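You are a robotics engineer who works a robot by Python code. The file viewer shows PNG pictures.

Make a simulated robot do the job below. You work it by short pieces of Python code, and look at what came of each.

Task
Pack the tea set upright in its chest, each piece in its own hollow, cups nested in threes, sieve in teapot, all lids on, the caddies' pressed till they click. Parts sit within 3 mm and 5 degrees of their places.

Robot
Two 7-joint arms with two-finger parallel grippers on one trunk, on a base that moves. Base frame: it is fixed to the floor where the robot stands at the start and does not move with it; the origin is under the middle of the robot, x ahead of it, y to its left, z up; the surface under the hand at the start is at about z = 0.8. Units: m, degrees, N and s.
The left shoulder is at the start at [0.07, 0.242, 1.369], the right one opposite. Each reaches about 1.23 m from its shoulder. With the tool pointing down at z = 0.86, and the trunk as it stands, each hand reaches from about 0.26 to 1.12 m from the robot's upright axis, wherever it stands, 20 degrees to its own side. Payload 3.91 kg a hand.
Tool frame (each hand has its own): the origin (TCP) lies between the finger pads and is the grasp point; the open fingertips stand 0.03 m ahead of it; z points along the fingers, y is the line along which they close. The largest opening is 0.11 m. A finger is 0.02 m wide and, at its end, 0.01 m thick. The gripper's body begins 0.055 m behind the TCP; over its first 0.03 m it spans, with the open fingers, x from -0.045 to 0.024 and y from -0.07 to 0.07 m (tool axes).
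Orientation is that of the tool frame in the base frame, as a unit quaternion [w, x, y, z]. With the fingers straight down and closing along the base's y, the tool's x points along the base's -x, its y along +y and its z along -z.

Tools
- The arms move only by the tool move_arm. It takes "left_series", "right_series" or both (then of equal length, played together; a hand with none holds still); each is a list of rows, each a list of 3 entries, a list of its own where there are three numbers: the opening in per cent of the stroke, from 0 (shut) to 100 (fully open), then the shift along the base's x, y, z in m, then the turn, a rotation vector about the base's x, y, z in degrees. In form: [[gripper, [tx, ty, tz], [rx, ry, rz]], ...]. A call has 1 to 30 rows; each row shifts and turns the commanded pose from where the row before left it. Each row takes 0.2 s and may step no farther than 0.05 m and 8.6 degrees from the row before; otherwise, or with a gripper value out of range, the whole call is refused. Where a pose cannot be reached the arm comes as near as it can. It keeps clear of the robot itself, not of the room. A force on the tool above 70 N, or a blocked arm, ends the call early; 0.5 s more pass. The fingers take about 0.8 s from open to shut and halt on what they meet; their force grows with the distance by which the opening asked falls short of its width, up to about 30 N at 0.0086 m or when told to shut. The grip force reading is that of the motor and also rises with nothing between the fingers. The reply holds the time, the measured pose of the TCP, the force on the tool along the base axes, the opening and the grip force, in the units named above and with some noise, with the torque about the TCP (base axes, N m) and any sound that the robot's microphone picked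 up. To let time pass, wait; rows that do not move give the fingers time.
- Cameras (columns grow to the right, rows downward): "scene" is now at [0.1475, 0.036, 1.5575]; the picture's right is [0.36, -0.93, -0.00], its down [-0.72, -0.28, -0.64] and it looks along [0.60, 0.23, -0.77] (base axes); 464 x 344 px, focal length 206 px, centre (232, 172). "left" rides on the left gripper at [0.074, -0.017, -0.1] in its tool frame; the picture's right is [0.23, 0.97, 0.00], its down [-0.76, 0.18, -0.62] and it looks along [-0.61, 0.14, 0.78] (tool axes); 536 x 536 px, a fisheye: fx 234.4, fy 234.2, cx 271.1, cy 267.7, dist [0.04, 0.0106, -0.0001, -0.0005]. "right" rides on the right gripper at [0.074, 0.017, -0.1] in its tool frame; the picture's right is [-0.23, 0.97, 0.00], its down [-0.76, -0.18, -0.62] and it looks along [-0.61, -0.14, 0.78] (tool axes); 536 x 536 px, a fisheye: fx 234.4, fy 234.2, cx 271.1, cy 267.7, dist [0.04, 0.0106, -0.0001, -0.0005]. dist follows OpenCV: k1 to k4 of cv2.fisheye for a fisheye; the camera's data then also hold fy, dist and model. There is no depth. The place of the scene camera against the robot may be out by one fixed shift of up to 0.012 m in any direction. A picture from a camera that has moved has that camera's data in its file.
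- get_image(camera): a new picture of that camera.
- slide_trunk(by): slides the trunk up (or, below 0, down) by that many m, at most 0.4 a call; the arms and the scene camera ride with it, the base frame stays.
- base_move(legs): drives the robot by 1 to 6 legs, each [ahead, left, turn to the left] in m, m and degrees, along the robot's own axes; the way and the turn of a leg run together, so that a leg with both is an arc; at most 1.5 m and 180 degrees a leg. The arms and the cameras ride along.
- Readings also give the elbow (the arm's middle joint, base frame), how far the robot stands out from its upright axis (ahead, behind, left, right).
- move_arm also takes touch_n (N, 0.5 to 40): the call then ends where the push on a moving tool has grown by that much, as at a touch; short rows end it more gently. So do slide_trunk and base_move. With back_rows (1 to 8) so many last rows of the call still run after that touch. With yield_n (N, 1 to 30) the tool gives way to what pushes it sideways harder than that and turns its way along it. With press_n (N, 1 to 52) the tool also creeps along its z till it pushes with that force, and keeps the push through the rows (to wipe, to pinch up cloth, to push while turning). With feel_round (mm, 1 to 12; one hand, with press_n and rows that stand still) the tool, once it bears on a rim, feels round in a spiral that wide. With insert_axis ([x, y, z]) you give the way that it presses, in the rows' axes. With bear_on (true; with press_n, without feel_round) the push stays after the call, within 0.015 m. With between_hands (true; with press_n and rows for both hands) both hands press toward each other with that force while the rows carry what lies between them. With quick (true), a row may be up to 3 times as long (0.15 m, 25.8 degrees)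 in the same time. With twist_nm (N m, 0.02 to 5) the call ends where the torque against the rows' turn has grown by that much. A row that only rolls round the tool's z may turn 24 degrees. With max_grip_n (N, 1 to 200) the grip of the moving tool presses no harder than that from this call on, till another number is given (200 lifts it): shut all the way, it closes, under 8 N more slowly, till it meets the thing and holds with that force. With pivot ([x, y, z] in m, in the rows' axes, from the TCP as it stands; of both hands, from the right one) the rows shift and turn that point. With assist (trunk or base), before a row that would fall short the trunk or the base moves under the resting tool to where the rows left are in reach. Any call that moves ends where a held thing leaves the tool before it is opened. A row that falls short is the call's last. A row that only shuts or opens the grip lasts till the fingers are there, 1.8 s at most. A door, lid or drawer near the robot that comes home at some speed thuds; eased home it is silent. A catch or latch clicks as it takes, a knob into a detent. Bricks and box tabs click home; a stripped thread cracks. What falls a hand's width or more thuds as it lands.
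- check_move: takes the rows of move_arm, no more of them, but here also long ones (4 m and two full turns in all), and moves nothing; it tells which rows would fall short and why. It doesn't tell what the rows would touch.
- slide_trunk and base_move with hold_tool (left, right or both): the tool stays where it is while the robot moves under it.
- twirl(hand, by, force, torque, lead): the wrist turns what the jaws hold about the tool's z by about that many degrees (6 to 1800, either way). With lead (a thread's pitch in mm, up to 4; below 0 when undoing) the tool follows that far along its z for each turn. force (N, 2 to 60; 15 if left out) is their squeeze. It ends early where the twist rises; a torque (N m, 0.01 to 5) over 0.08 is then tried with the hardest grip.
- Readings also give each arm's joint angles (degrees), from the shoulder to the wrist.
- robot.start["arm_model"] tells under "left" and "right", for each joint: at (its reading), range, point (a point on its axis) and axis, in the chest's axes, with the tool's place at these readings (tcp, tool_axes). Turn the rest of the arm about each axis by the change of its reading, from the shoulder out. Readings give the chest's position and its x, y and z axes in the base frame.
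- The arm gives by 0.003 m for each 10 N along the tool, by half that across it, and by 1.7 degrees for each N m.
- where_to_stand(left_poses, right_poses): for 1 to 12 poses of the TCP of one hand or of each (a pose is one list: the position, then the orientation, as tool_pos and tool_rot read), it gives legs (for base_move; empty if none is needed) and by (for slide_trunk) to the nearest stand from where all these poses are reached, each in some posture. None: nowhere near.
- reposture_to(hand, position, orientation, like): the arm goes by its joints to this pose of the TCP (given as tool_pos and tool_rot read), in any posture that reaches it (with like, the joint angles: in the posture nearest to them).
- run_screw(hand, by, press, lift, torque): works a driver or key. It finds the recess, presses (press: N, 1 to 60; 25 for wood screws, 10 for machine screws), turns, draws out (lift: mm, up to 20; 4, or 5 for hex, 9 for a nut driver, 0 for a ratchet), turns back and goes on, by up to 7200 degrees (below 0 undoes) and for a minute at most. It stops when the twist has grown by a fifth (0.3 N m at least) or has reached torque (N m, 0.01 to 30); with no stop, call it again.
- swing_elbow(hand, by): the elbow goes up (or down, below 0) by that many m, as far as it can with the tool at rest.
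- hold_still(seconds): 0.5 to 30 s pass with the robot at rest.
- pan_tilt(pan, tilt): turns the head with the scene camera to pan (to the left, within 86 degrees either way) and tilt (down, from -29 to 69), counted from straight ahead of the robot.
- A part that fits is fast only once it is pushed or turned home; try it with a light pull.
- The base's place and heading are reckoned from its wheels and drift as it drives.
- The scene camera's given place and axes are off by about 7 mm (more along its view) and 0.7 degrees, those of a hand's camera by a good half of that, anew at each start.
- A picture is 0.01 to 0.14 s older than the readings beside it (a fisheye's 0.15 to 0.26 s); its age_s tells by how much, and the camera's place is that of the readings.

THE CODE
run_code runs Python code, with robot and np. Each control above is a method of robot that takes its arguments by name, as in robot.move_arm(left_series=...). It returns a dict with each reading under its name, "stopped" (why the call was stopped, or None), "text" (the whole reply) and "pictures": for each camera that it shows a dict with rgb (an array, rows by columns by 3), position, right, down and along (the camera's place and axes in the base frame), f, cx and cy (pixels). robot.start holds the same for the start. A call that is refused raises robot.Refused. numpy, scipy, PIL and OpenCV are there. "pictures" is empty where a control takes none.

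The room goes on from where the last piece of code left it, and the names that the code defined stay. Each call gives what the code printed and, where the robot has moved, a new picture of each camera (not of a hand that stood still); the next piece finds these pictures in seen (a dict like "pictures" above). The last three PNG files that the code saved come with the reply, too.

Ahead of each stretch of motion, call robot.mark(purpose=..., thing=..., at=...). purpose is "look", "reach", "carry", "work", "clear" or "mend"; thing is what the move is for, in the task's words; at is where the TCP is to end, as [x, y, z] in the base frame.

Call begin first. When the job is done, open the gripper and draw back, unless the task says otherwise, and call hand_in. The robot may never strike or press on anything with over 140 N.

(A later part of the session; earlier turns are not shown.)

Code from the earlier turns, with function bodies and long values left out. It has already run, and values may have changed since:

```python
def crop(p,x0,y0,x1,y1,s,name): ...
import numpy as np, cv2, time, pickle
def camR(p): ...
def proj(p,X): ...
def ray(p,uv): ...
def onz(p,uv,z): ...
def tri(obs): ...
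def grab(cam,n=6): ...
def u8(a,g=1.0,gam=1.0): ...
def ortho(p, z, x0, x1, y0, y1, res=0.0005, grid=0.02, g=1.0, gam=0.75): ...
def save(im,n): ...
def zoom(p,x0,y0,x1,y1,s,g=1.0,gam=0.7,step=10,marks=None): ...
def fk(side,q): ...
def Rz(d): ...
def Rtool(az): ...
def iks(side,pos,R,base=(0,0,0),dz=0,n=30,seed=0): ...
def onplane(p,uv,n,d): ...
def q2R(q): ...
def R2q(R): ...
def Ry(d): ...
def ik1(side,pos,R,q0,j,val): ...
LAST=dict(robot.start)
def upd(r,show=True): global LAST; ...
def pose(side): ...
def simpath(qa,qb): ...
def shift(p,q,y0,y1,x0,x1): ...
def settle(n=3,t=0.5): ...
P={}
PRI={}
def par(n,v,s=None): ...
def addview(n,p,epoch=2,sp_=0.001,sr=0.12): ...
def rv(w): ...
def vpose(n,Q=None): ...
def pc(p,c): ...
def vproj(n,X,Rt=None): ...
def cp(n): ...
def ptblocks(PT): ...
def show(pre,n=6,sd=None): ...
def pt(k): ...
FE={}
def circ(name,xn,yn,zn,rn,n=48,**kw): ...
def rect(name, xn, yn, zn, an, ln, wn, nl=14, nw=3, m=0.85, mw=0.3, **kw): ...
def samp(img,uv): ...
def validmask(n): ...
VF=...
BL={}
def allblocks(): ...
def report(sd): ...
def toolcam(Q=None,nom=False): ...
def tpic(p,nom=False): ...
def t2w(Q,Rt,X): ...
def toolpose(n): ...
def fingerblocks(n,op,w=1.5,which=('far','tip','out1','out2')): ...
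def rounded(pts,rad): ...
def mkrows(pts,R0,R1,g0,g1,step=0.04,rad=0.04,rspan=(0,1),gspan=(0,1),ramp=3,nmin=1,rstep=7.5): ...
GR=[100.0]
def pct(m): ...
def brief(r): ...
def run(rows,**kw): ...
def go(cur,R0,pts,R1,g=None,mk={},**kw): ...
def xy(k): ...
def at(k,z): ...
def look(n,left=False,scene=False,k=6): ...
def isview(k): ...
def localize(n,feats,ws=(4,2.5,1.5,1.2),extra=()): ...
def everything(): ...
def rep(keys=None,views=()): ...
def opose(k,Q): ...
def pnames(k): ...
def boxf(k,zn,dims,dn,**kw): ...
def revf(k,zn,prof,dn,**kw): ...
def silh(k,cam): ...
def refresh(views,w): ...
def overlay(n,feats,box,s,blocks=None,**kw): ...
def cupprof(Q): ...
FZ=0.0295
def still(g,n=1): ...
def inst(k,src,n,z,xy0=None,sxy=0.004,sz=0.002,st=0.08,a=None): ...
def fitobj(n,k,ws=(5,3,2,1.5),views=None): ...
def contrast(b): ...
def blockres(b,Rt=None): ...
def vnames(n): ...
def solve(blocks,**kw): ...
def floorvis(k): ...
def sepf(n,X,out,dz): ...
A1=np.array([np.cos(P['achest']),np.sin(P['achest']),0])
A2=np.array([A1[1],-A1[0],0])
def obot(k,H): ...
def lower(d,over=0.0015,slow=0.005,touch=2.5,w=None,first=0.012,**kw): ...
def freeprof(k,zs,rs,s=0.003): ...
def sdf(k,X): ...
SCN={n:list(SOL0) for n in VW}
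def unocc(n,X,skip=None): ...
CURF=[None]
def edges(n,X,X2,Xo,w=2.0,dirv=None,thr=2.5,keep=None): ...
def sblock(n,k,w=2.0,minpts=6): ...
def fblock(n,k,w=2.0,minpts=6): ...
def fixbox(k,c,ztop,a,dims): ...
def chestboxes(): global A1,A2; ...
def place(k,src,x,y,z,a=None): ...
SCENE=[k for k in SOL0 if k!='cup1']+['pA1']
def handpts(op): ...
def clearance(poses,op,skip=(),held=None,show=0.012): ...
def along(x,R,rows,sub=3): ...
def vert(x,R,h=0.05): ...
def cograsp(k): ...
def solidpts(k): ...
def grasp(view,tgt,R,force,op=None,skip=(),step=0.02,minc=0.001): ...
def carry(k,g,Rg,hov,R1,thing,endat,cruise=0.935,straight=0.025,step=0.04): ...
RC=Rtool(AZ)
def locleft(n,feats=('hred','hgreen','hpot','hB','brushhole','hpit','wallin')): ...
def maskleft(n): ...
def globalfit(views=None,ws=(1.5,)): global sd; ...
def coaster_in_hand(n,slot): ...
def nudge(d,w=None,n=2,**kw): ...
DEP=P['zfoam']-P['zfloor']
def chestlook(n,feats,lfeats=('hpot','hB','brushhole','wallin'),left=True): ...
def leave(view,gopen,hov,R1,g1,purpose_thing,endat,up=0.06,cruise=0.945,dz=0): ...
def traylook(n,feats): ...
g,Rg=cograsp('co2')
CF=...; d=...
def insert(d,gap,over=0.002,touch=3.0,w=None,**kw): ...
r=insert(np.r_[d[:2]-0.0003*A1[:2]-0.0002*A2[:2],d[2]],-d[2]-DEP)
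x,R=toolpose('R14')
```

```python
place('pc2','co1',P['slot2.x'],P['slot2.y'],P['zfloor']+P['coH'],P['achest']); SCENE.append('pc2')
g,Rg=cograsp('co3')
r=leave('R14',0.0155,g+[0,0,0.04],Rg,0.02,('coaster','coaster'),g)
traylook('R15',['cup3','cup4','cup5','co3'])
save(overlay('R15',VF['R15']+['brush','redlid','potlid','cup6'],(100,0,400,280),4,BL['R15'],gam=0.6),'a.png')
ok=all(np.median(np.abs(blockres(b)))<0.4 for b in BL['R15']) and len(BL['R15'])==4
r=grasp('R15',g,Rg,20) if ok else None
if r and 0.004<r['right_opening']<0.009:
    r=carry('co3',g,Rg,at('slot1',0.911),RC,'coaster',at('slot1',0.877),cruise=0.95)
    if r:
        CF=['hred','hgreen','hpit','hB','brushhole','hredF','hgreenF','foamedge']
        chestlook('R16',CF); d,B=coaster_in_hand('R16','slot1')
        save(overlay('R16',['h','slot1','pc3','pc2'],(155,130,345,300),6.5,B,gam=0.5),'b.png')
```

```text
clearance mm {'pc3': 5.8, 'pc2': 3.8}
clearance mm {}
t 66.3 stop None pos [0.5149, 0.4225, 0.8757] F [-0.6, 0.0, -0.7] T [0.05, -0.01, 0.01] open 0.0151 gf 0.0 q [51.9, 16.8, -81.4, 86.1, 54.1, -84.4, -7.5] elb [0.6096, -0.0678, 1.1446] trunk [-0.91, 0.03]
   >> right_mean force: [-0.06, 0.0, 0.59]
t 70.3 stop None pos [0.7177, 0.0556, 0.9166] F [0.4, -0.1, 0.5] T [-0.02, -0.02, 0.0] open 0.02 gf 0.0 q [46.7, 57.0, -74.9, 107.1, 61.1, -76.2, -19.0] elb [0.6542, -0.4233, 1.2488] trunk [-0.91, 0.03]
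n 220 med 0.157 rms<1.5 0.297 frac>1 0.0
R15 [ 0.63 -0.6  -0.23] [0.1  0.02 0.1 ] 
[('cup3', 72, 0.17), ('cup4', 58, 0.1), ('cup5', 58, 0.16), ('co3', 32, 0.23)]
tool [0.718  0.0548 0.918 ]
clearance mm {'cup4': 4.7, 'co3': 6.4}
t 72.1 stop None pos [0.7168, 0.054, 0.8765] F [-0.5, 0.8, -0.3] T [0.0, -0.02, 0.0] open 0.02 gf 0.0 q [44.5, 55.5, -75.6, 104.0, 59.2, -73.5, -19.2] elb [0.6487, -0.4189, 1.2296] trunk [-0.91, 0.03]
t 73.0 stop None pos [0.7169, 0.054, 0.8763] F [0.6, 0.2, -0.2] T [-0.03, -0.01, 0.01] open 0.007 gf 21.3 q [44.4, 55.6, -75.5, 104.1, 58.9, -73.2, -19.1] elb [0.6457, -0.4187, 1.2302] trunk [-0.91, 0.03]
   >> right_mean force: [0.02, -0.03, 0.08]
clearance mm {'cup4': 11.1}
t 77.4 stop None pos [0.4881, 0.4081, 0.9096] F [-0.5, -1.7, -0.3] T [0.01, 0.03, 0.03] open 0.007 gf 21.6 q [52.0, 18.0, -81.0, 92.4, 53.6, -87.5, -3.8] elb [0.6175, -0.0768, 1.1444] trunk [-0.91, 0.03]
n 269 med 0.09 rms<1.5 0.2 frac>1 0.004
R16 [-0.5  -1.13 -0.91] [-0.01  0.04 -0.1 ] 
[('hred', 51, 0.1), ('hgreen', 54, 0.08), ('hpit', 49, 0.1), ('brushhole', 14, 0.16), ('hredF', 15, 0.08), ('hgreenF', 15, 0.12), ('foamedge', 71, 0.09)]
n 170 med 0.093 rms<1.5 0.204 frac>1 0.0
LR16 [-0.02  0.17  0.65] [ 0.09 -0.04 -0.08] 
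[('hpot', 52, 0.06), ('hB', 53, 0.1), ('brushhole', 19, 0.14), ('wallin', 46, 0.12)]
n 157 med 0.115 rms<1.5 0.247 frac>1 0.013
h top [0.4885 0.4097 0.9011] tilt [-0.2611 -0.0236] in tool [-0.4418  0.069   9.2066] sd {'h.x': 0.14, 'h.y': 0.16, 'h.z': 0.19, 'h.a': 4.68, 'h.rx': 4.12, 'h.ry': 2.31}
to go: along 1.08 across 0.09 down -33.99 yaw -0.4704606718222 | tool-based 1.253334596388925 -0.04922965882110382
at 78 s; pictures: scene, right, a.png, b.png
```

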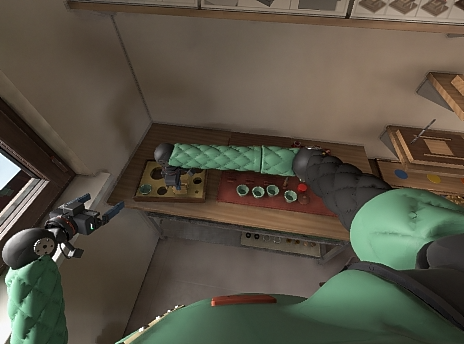

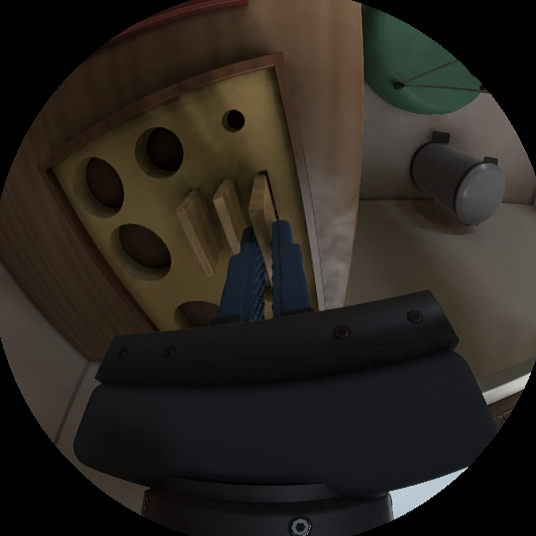

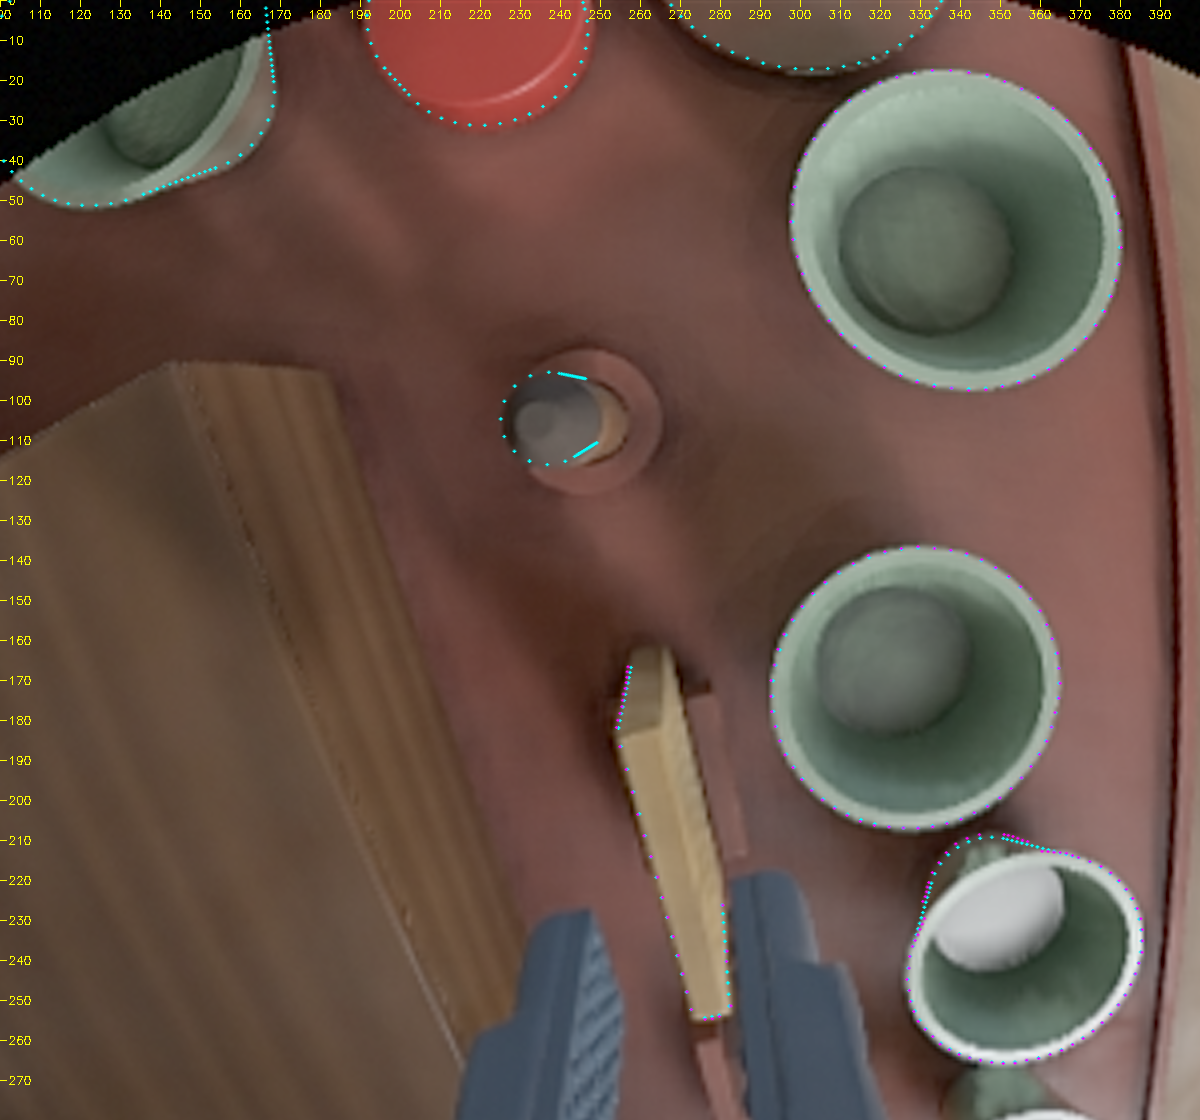

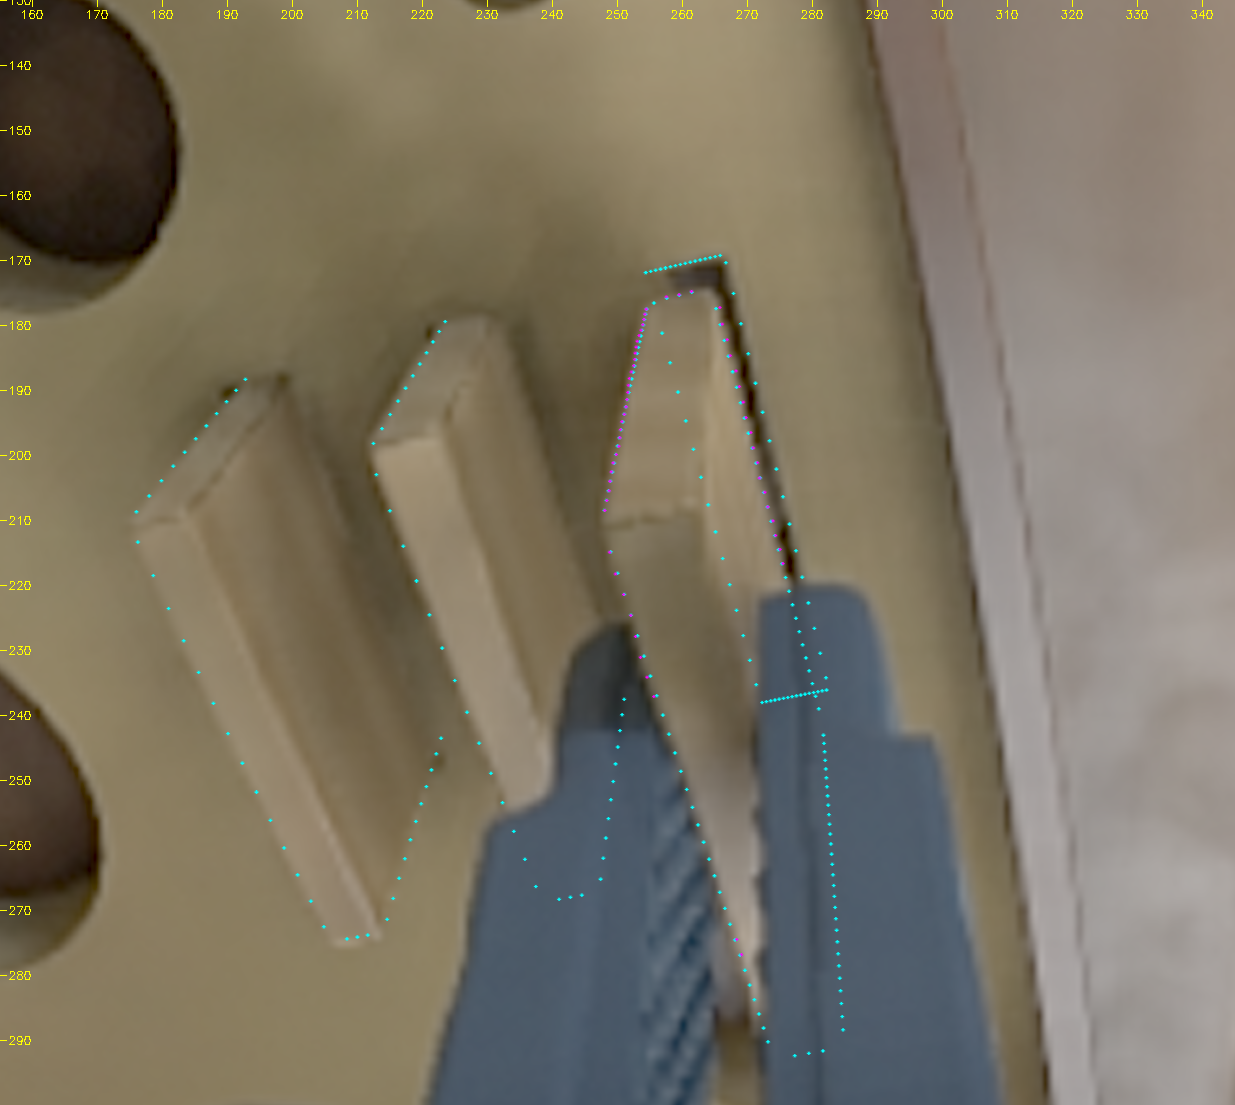

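```python
r=insert(np.r_[d[:2]-0.0003*A1[:2],d[2]],-d[2]-DEP)
if r['down']>-d[2]-0.004:
    chestlook('R17',CF,left=False); x,R=toolpose('R17'); print(x,(at('slot1',0)-x)@A1*1000,(at('slot1',0)-x)@A2*1000)
    place('pc1','co1',P['slot1.x'],P['slot1.y'],P['zfloor']+P['coH'],P['achest']); SCENE.append('pc1')
    def cupgrasp(k,dep=0.006): return at(k,P['zcup']+FZ-dep)
    g=cupgrasp('cup2'); clearance(vert(g,RC),0.066)
    r=leave('R17',0.0155,g+[0,0,0.04],RC,0.066,('coaster','cup'),g)
    traylook('R18',['cup2','cup3','cup4'])
    save(overlay('R18',VF['R18'],(150,0,400,280),4,BL['R18'],gam=0.6),'a.png')
```

```text
t 81.0 stop stopped in row 12 (right hand): the force on the tool changed by as much as was asked; the commanded pose now lies on the row's line, as far along as the tool got pos [0.4873, 0.4104, 0.876] F [-0.2, 0.5, 0.1] T [-0.01, 0.0, 0.02] open 0.007 gf 21.6 q [50.5, 17.2, -81.8, 89.6, 52.1, -85.2, -5.0] elb [0.6072, -0.0772, 1.133] trunk [-0.91, 0.03]
   >> stopped in row 12 (right hand): the force on the tool changed by as much as was asked; the commanded pose now lies on the row's line, as far along as the tool got
went down 34.4 of 34.0
n 267 med 0.098 rms<1.5 0.189 frac>1 0.0
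R17 [ 0.75  0.43 -1.38] [-0.07 -0.   -0.13] 
[('hred', 53, 0.11), ('hgreen', 54, 0.1), ('hpit', 46, 0.06), ('brushhole', 16, 0.18), ('hredF', 16, 0.1), ('hgreenF', 15, 0.15), ('foamedge', 67, 0.09)]
[0.4873 0.41   0.8765] 0.05559236329166414 0.9909746851780965
clearance mm {'cup2': 5.1}
clearance mm {'pc2': 7.1, 'pc1': 3.2}
clearance mm {}
t 82.1 stop None pos [0.487, 0.4102, 0.8758] F [-0.4, -0.6, -0.4] T [-0.01, 0.01, 0.0] open 0.015 gf 0.1 q [50.5, 17.2, -81.8, 89.5, 52.1, -85.3, -5.0] elb [0.6051, -0.0776, 1.1341] trunk [-0.91, 0.03]
   >> right_mean force: [0.14, 0.33, -0.22]
t 85.8 stop None pos [0.6183, 0.1531, 0.904] F [0.7, -0.5, -0.1] T [-0.04, 0.02, -0.02] open 0.0663 gf 0.0 q [46.9, 46.5, -77.9, 109.4, 55.8, -80.9, -13.7] elb [0.6593, -0.3378, 1.1978] trunk [-0.91, 0.03]
n 147 med 0.079 rms<1.5 0.13 frac>1 0.0
R18 [-0.15 -0.28 -0.15] [-0.03  0.01  0.07] 
[('cup2', 58, 0.06), ('cup3', 58, 0.07), ('cup4', 31, 0.09)]
tool [0.6155 0.1535 0.9056]
at 86 s; pictures: scene, right, a.png
```

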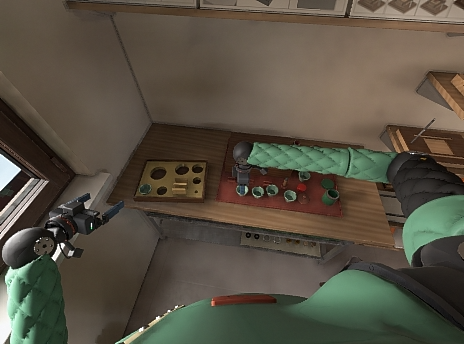

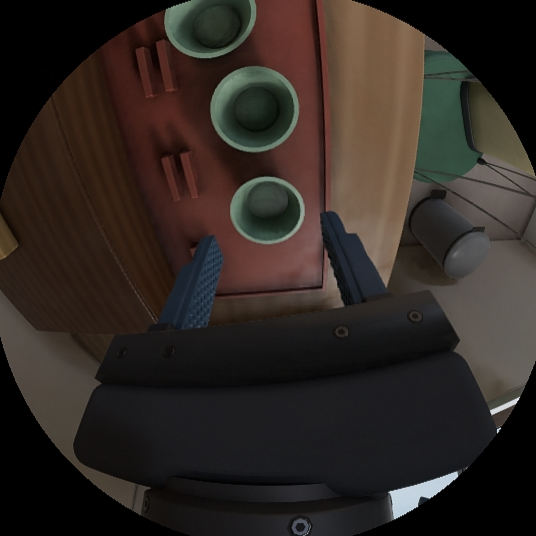

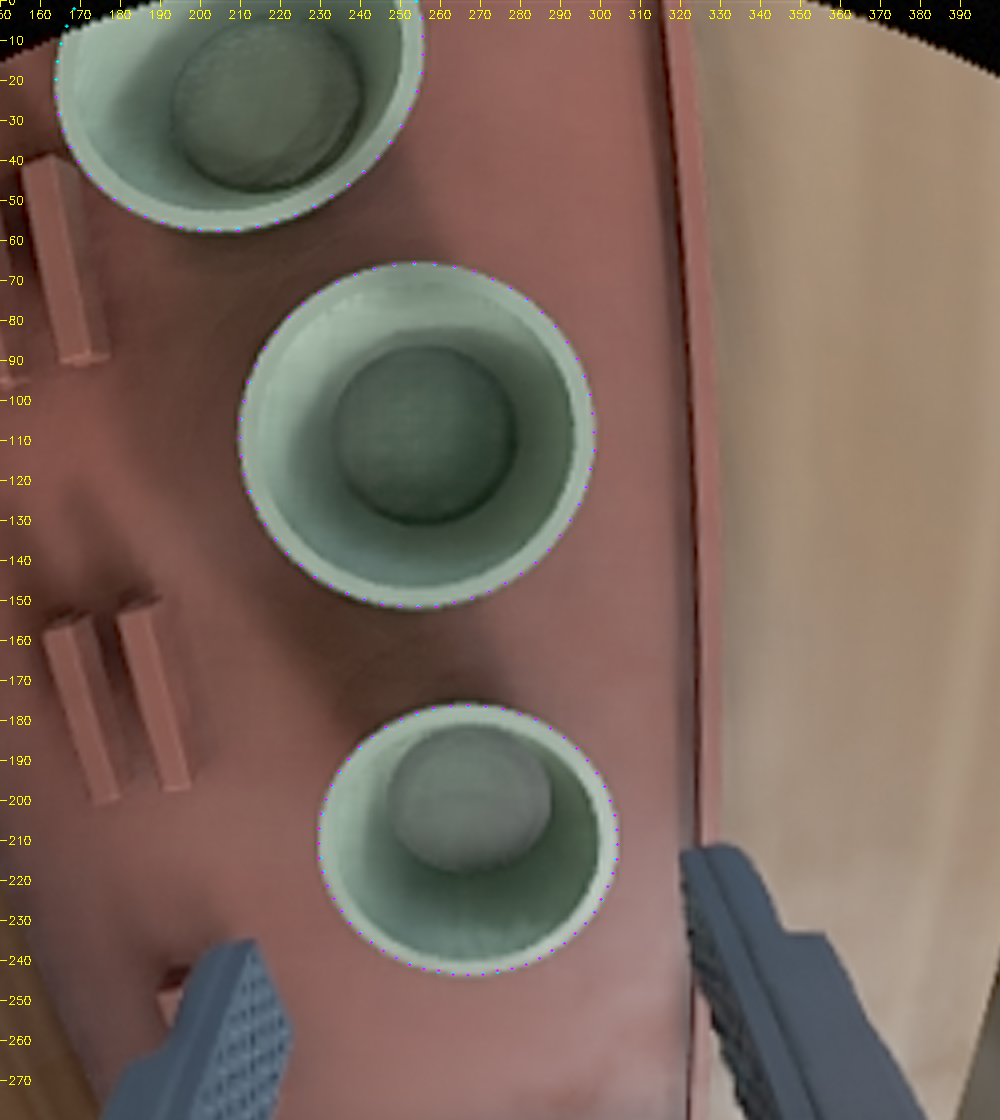

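```python
def ringblock(n,k,rn,zn,w=2,dirv=None,thr=2,mouth=None,m=48,margin=0.001,sg=1):
    th=np.arange(m)*2*np.pi/m
    def pts(Q,th,dr=0):
        R,t=opose(k,Q); z=0 if zn is None else -Q[zn]
        return np.stack([(Q[rn]+dr)*np.cos(th),(Q[rn]+dr)*np.sin(th),0*th+z],1)@R.T+t
    X=pts(P,th); keep=np.ones(m,bool)
    if mouth is not None:
        R,t=opose(k,P); c=(vpose(n)[1]-t)@R; Y=(X-t)@R; Z=Y+(c-Y)*((0-Y[:,2])/(c[2]-Y[:,2]))[:,None]; keep=np.hypot(Z[:,0],Z[:,1])<mouth-margin
    CURF[0]=k
    try: ok,uv,nr,st=edges(n,X,pts(P,th+1e-3),pts(P,th,1e-4),w,dirv,thr,keep)
    finally: CURF[0]=None
    if ok.sum()<6: return None
    return dict(view=n,names=pnames(k)+[rn]+([zn] if zn else []),fn=(lambda Q,Rt,tt=th[ok]:pts(Q,tt)),uv=uv[ok],nrm=nr[ok],sig=0.5,c=0.35,f=k+'ring')
par('cupri',0.0252); par('cupfr',0.0155); par('cupfz',0.027)
pairs=[('R5','cup1'),('R5','cup2'),('R5','cup3'),('R12','cup2'),('R12','cup3'),('R12','cup4'),('R15','cup3'),('R15','cup4'),('R15','cup5'),('R18','cup2'),('R18','cup3'),('R18','cup4')]
for w in(4,2.5,1.5):
    B=[b for n,k in pairs for b in (ringblock(n,k,'cupfr','cupfz',w,mouth=P['cupri']),ringblock(n,k,'cupri',None,min(w,1.5),dirv=(1,1,1),thr=4)) if b]
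    solve(B,free=lambda k:k in('cupri','cupfr','cupfz'))
print([P[k]*1000 for k in('cupri','cupfr','cupfz','rcup','cuprb','cupH')])
save(overlay('R18',[],(150,0,400,280),4,B,gam=0.6),'a.png')
def cup_in_hand(n,dep,left=True):
    x,R=toolpose(n); inst('h','cup1',n,x[2]-FZ+dep,sxy=0.0015,sz=0.0015,st=0.05); F=FE['h']; F['thr']=4; F['dirv']=(0.3,-1,-1); F['zmin']=-0.001
    for w in(4,2.5,1.5):
        B=[b for b in (sblock(n,'h',w),ringblock(n,'h','cupri',None,min(w,1.8),dirv=(1,1,1),thr=4),ringblock(n,'h','cupfr','cupfz',w,mouth=P['cupri'])) if b]
        s=solve(B,free=lambda q:q.split('.')[0]=='h',verbose=(w==1.5))
    R_,t=opose('h',P); print('cup top',t,'tilt',np.degrees([P['h.rx'],P['h.ry']]),'in tool',(t-x)@R*1000); return B
g=cupgrasp('cup2')
r=grasp('R18',g,RC,12)
if r and 0.05<r['right_opening']<0.06:
    r=carry('cup2',g,RC,at('hA',0.915),RC,'cup',at('hA',0.878),cruise=0.95)
    if r:
        CFA=['hB','hpot','hpit','hBF','hpotF','foamedge']
        chestlook('R19',CFA,('hpit','hB','brushhole','wallin')); B=cup_in_hand('R19',0.006)
        save(overlay('R19',['h','pA1','pc1','pc2','pc3'],(100,0,380,290),3.7,B,gam=0.5),'b.png')
        save(overlay('LR19',['h','pA1','pc1','pc2','pc3'],(180,55,360,150),7,gam=0.6),'c.png')
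```

```text
n 1012 med 0.232 rms<1.5 0.567 frac>1 0.236
n 984 med 0.146 rms<1.5 0.318 frac>1 0.103
n 963 med 0.108 rms<1.5 0.317 frac>1 0.042
[np.float64(25.017789982739004), np.float64(17.083362157486416), np.float64(24.578516021602834), np.float64(27.966010529490827), np.float64(14.685609532793075), np.float64(37.0204599228055)]
clearance mm {'cup2': 5.0}
t 87.7 stop None pos [0.6186, 0.1511, 0.8668] F [0.6, 1.0, -0.3] T [-0.01, 0.02, -0.02] open 0.0663 gf 0.1 q [45.4, 45.6, -79.2, 106.2, 53.9, -77.8, -14.1] elb [0.6507, -0.3351, 1.1834] trunk [-0.91, 0.03]
t 88.7 stop None pos [0.6188, 0.151, 0.8666] F [0.0, 0.1, 0.7] T [0.02, 0.0, -0.01] open 0.0544 gf 10.4 q [45.4, 45.6, -79.1, 106.1, 54.1, -77.7, -14.3] elb [0.6507, -0.3351, 1.1834] trunk [-0.91, 0.03]
   >> right_mean force: [0.05, 0.15, -0.1]
clearance mm {'pA1*': 9.8}
t 93.0 stop None pos [0.438, 0.5661, 0.9152] F [-0.7, -0.6, 0.3] T [0.02, 0.03, 0.0] open 0.0544 gf 10.4 q [54.9, 0.2, -80.2, 71.4, 53.4, -86.8, -6.6] elb [0.5438, 0.0736, 1.1605] trunk [-0.91, 0.03]
n 212 med 0.089 rms<1.5 0.187 frac>1 0.009
R19 [-0.5   0.6  -0.11] [ 0.   -0.03 -0.04] 
[('hB', 29, 0.08), ('hpot', 52, 0.11), ('hpit', 24, 0.12), ('hBF', 18, 0.06), ('hpotF', 19, 0.07), ('foamedge', 70, 0.08)]
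n 148 med 0.115 rms<1.5 0.227 frac>1 0.0
LR19 [-0.45  0.54  0.59] [ 0.12 -0.04  0.07] 
[('hpit', 31, 0.15), ('hB', 53, 0.13), ('brushhole', 19, 0.07), ('wallin', 45, 0.09)]
n 82 med 0.207 rms<1.5 0.531 frac>1 0.11
cup top [0.4381 0.5667 0.8944] tilt [2.2667 1.0885] in tool [ 0.6201  0.3277 20.8487]
at 94 s; pictures: scene, right, a.png, b.png, c.png
```

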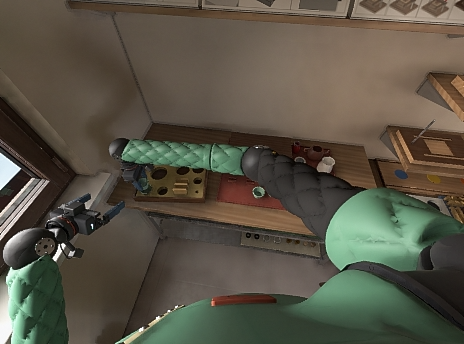

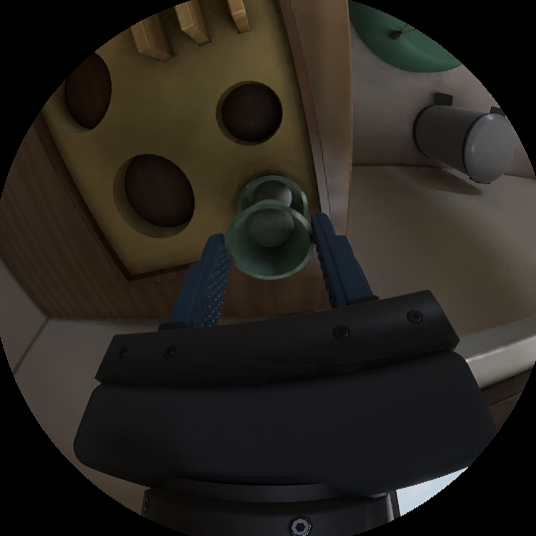

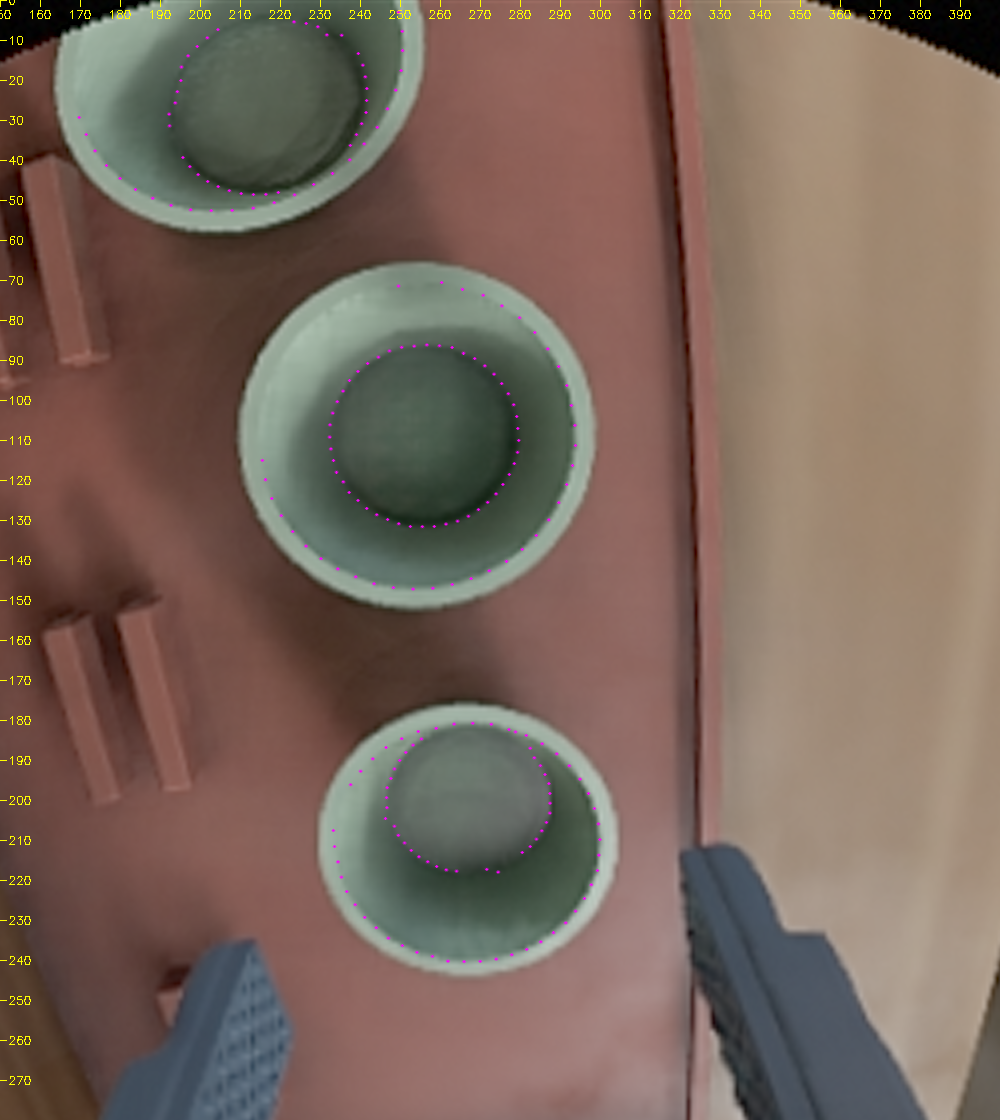

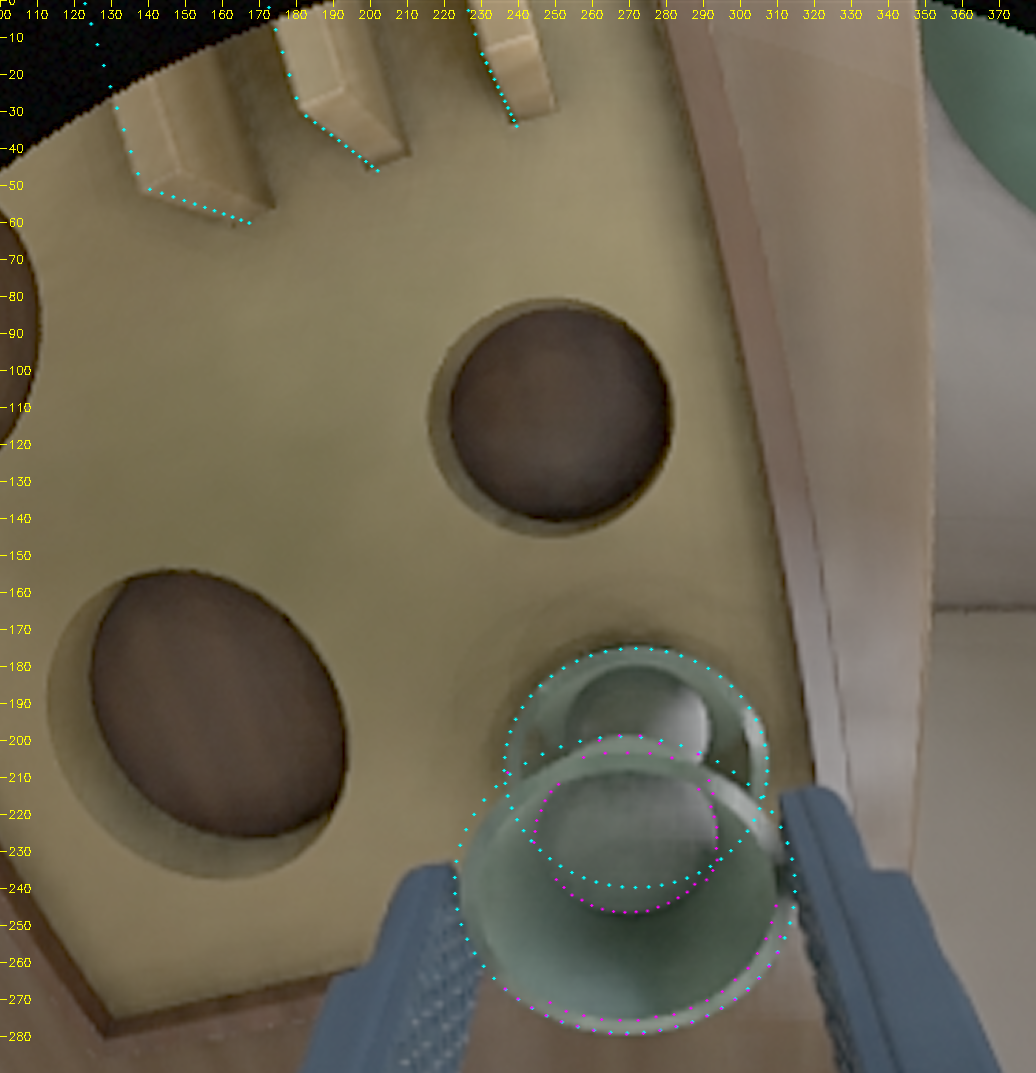

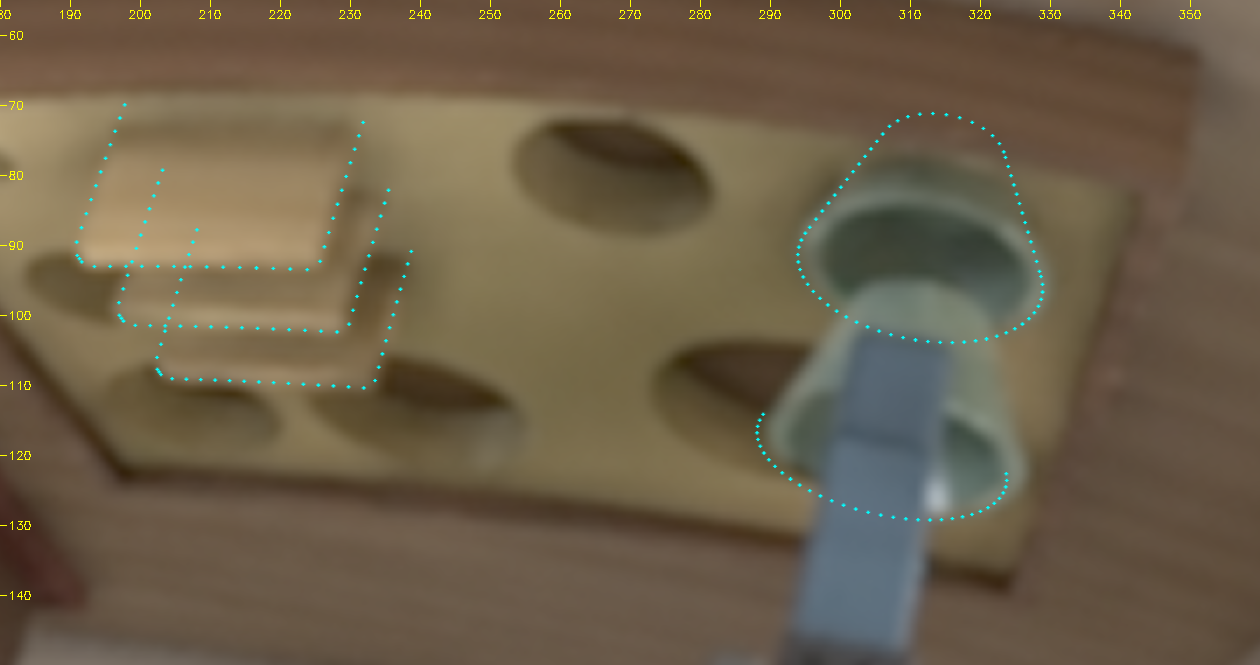

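```python
def cup_in_hand(n,dep,x0=0.0):
    x,R=toolpose(n); inst('h','cup1',n,x[2]-FZ+dep,xy0=x[:2]+x0*A1[:2],sxy=0.002,sz=0.001,st=0.04); F=FE['h']; F['ds']=0.002
    for w in(4,2.5,1.5,1.2):
        F.update(thr=3,dirv=None,zmin=-0.001); B=[sblock(n,'h',w),ringblock(n,'h','cupri',None,min(w,1.8),dirv=(1,1,1),thr=4),ringblock(n,'h','cupfr','cupfz',w,mouth=P['cupri'],margin=0.003)]
        F.update(thr=2,dirv=(0.3,-0.4,-1),zmin=-0.05); B+=[sblock('L'+n,'h',min(w,3))]; B=[b for b in B if b]
        s=solve(B,free=lambda q:q.split('.')[0]=='h',verbose=(w==1.2))
    R_,t=opose('h',P); print('cup top',t,'tilt',np.degrees([P['h.rx'],P['h.ry']]),'in tool',(t-x)@R*1000,[(b['f'],len(b['uv']),round(float(np.median(np.abs(blockres(b)))),2)) for b in B]); return B
def fit_placed(k,views,zmin=-0.012,occ=()):
    F=FE[k]; F['ds']=0.002
    for n in views: SCN[n]=list(dict.fromkeys(SCN[n]+list(occ)))
    for w in(2.5,1.5,1.2):
        B=[]
        for n in views:
            if n.startswith('L'): F.update(thr=2,dirv=(0.3,-0.4,-1),zmin=zmin)
            else: F.update(thr=2.5,dirv=None,zmin=-0.001); B.append(ringblock(n,k,'cupri',None,min(w,1.8),dirv=(1,1,1),thr=4))
            B.append(sblock(n,k,w))
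        B=[b for b in B if b]; solve(B,free=lambda q:q.split('.')[0]==k,verbose=False)
    print(k,opose(k,P)[1],'tilt',np.degrees([P[k+'.rx'],P[k+'.ry']]),[(b['f'],len(b['uv']),round(float(np.median(np.abs(blockres(b)))),2)) for b in B]); return B
B=cup_in_hand('R19',0.006,0.002)
PRI['pA1.rx']=(0,0.005); PRI['pA1.ry']=(0,0.005); PRI['pA1.z']=(P['pA1.z'],0.0004)
B+=fit_placed('pA1',['R19','LR19'],occ=['h']); print(at('hA',0))
save(overlay('R19',['h','pA1'],(200,160,340,290),8,B,gam=0.5),'b.png')
save(overlay('LR19',['h','pA1'],(270,65,350,145),12,B,gam=0.6),'c.png')
```

```text
n 186 med 0.148 rms<1.5 0.267 frac>1 0.0
cup top [0.4374 0.5695 0.8923] tilt [-0.0965  0.0722] in tool [-2.2267 -0.0941 22.94  ] [('h', 56, 0.09), ('hring', 29, 0.15), ('hring', 23, 0.08), ('h', 78, 0.26)]
pA1 [0.4359 0.5669 0.8442] tilt [ 0.1349 -0.0065] [('pA1ring', 14, 0.36), ('pA1', 46, 0.11), ('pA1', 44, 0.23)]
[0.4361 0.5667 0.    ]
at 94 s; pictures: b.png, c.png
```

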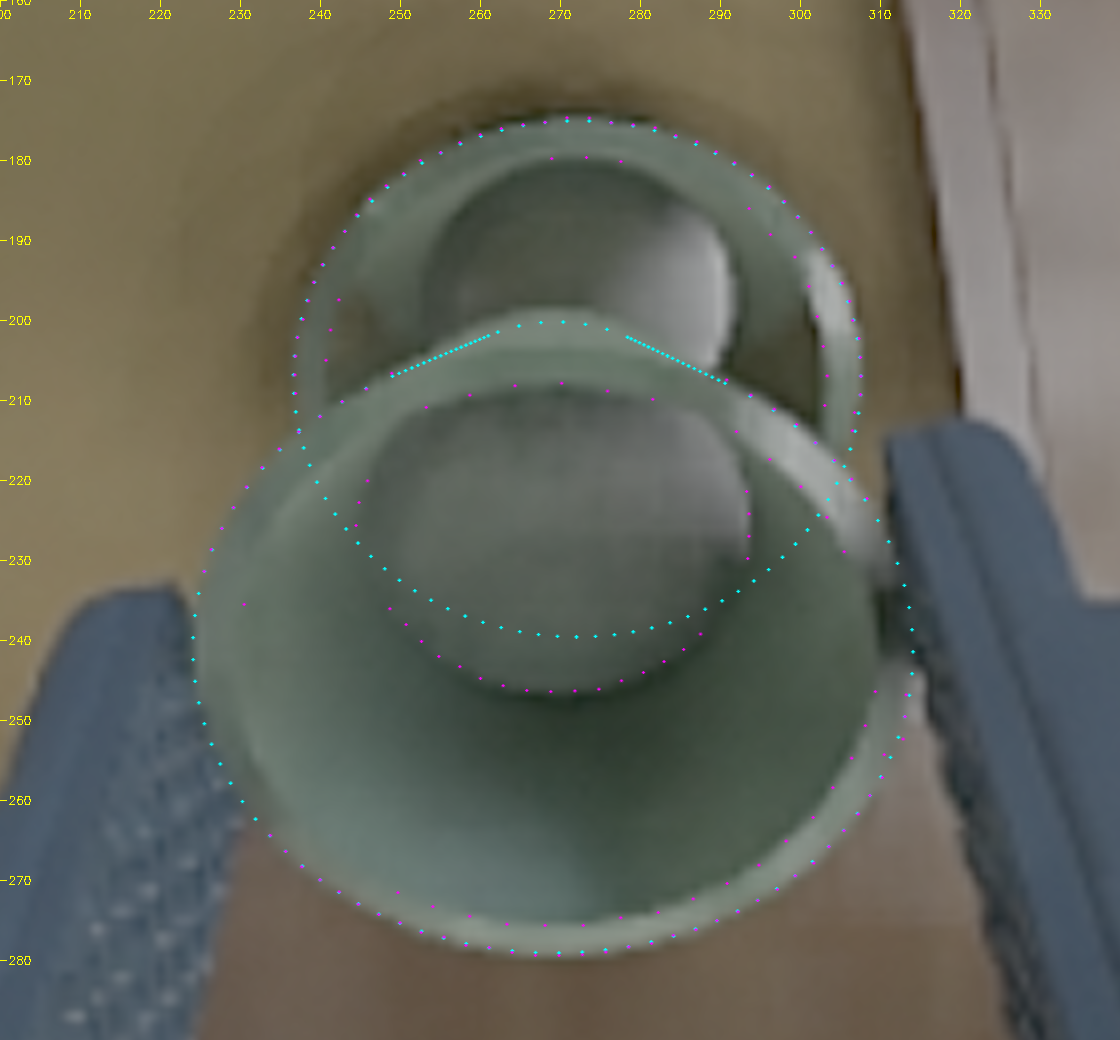

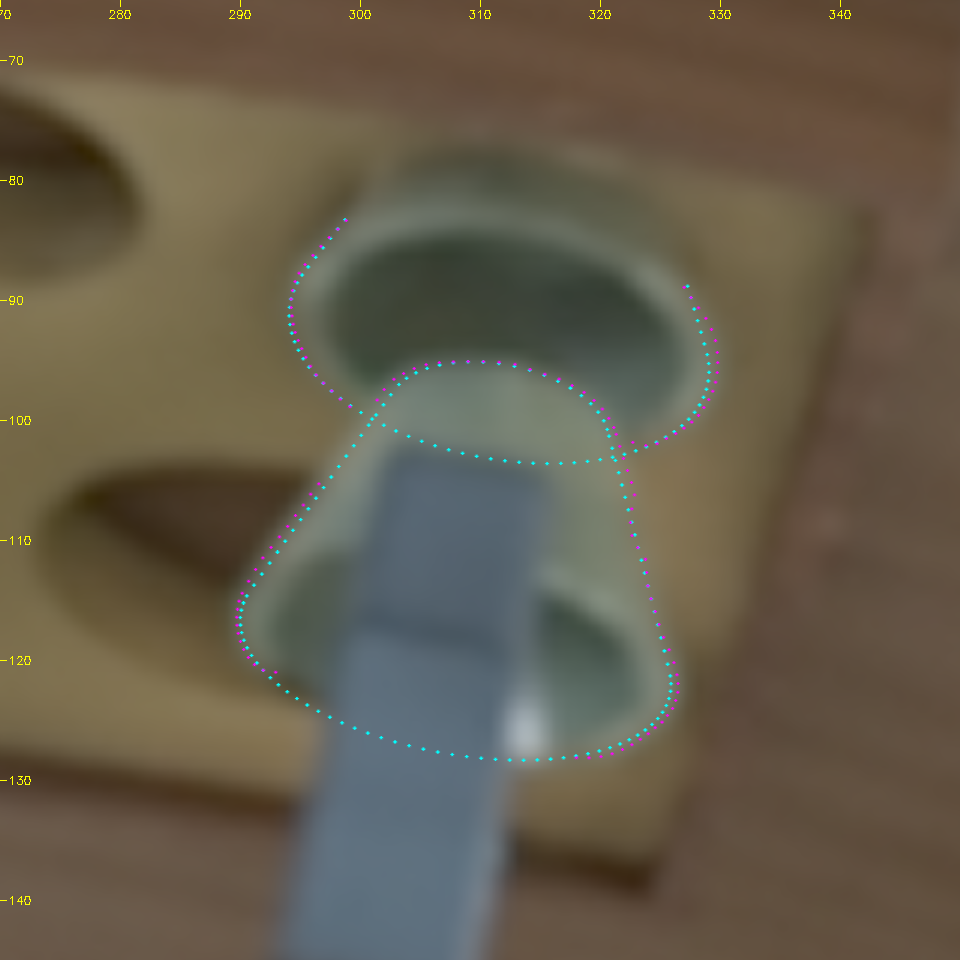

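```python
STEP=P['cupH']-P['cupfz']; NV=[20]
def nv():
    NV[0]+=1; return f'R{NV[0]}'
def sink(d,left=0.005,step=0.008):
    g=GR[0]; h=-d[2]-left; n=max(2,int(np.ceil(h/step))); fl=[.6,.4]+[0]*(n-2); v=np.ones(n); v[0]=v[-1]=0.6; v/=v.sum()
    return run([[g,[float(d[0]*a),float(d[1]*a),float(-h*b)],[0,0,0]] for a,b in zip(fl,v)])
def setdown(d,over=0.002,touch=2.5,gain=0.8,**kw):
    g=GR[0]; h=-d[2]+over; n=max(3,int(np.ceil(h/0.0017))); z0=LAST['right_tool_pos'][2]
    rows=[[g,[float(d[0]*gain*(i==0)),float(d[1]*gain*(i==0)),float(-h/n)],[0,0,0]] for i in range(n)]
    r=run(rows,touch_n=touch,**kw); r['down']=z0-r['right_tool_pos'][2]; print('went down',round(r['down']*1000,1),'of',round(-d[2]*1000,1)); return r
def carryfit(n0,n1):
    """move the held instance along with the tool from view n0 to n1"""
    x0,R0=toolpose(n0); x1,R1=toolpose(n1); R,t=opose('h',P); return x1+R1@R0.T@(t-x0)
def seat(n0,tgt,feats,left=0.005,touch=2.5,over=0.002):
    x0,R0=toolpose(n0); Rh,t=opose('h',P); rel=(t-x0)@R0; d=np.array(tgt)-t; print('to go',d*1000)
    r=sink(d,left)
    if r['stopped'] or np.linalg.norm(r['right_wrist_force'])>3.5: print('contact'); return None,None
    n=nv(); chestlook(n,feats,left=False); x,R=toolpose(n); d=np.array(tgt)-(x+R@rel); print('rest',d*1000)
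    if np.linalg.norm(d[:2])>0.003: print('far off'); return None,n
    r=setdown(d,over,touch); n=nv(); chestlook(n,feats,left=False); x,R=toolpose(n); print('off at the end',((x+R@rel)-np.array(tgt))*1000,LAST['right_wrist_force'])
    return r,n
tgt=np.r_[(xy('pA1')+xy('hA'))/2,P['zfloor']+P['cupH']+STEP]
r,n=seat('R19',tgt,['hB','hpot','hBF','hpotF','foamedge'])
```

```text
to go [ -1.4242  -2.7383 -35.1648]
t 94.7 stop None pos [0.4376, 0.5623, 0.8852] F [0.4, -0.6, 0.1] T [0.01, 0.01, 0.05] open 0.0544 gf 10.8 q [54.0, 0.2, -81.7, 69.8, 53.1, -84.4, -6.9] elb [0.5348, 0.0705, 1.1494] trunk [-0.91, 0.03]
n 181 med 0.084 rms<1.5 0.188 frac>1 0.006
R21 [-0.32 -0.26  0.46] [ 0.01 -0.03 -0.11] 
[('hB', 35, 0.06), ('hpot', 53, 0.12), ('hBF', 23, 0.06), ('hpotF', 19, 0.13), ('foamedge', 51, 0.08)]
rest [-0.364   2.0228 -4.6959]
t 96.9 stop stopped in row 4 (right hand): the force on the tool changed by as much as was asked; the commanded pose now lies on the row's line, as far along as the tool got pos [0.4361, 0.5646, 0.8773] F [0.0, 0.0, -0.4] T [0.01, 0.0, 0.0] open 0.0544 gf 10.2 q [53.7, -0.3, -81.8, 68.7, 52.8, -83.9, -7.3] elb [0.5274, 0.0695, 1.148] trunk [-0.909, 0.031]
   >> stopped in row 4 (right hand): the force on the tool changed by as much as was asked; the commanded pose now lies on the row's line, as far along as the tool got
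went down 7.9 of 4.7
n 187 med 0.087 rms<1.5 0.179 frac>1 0.0
R22 [ 0.13  1.54 -0.82] [ 0.03 -0.08 -0.08] 
[('hB', 37, 0.06), ('hpot', 53, 0.11), ('hBF', 23, 0.05), ('hpotF', 19, 0.15), ('foamedge', 55, 0.08)]
off at the end [-0.3949  0.5076 -1.9218] [0.3, -0.5, -0.8]
at 97 s; pictures: scene, right
```

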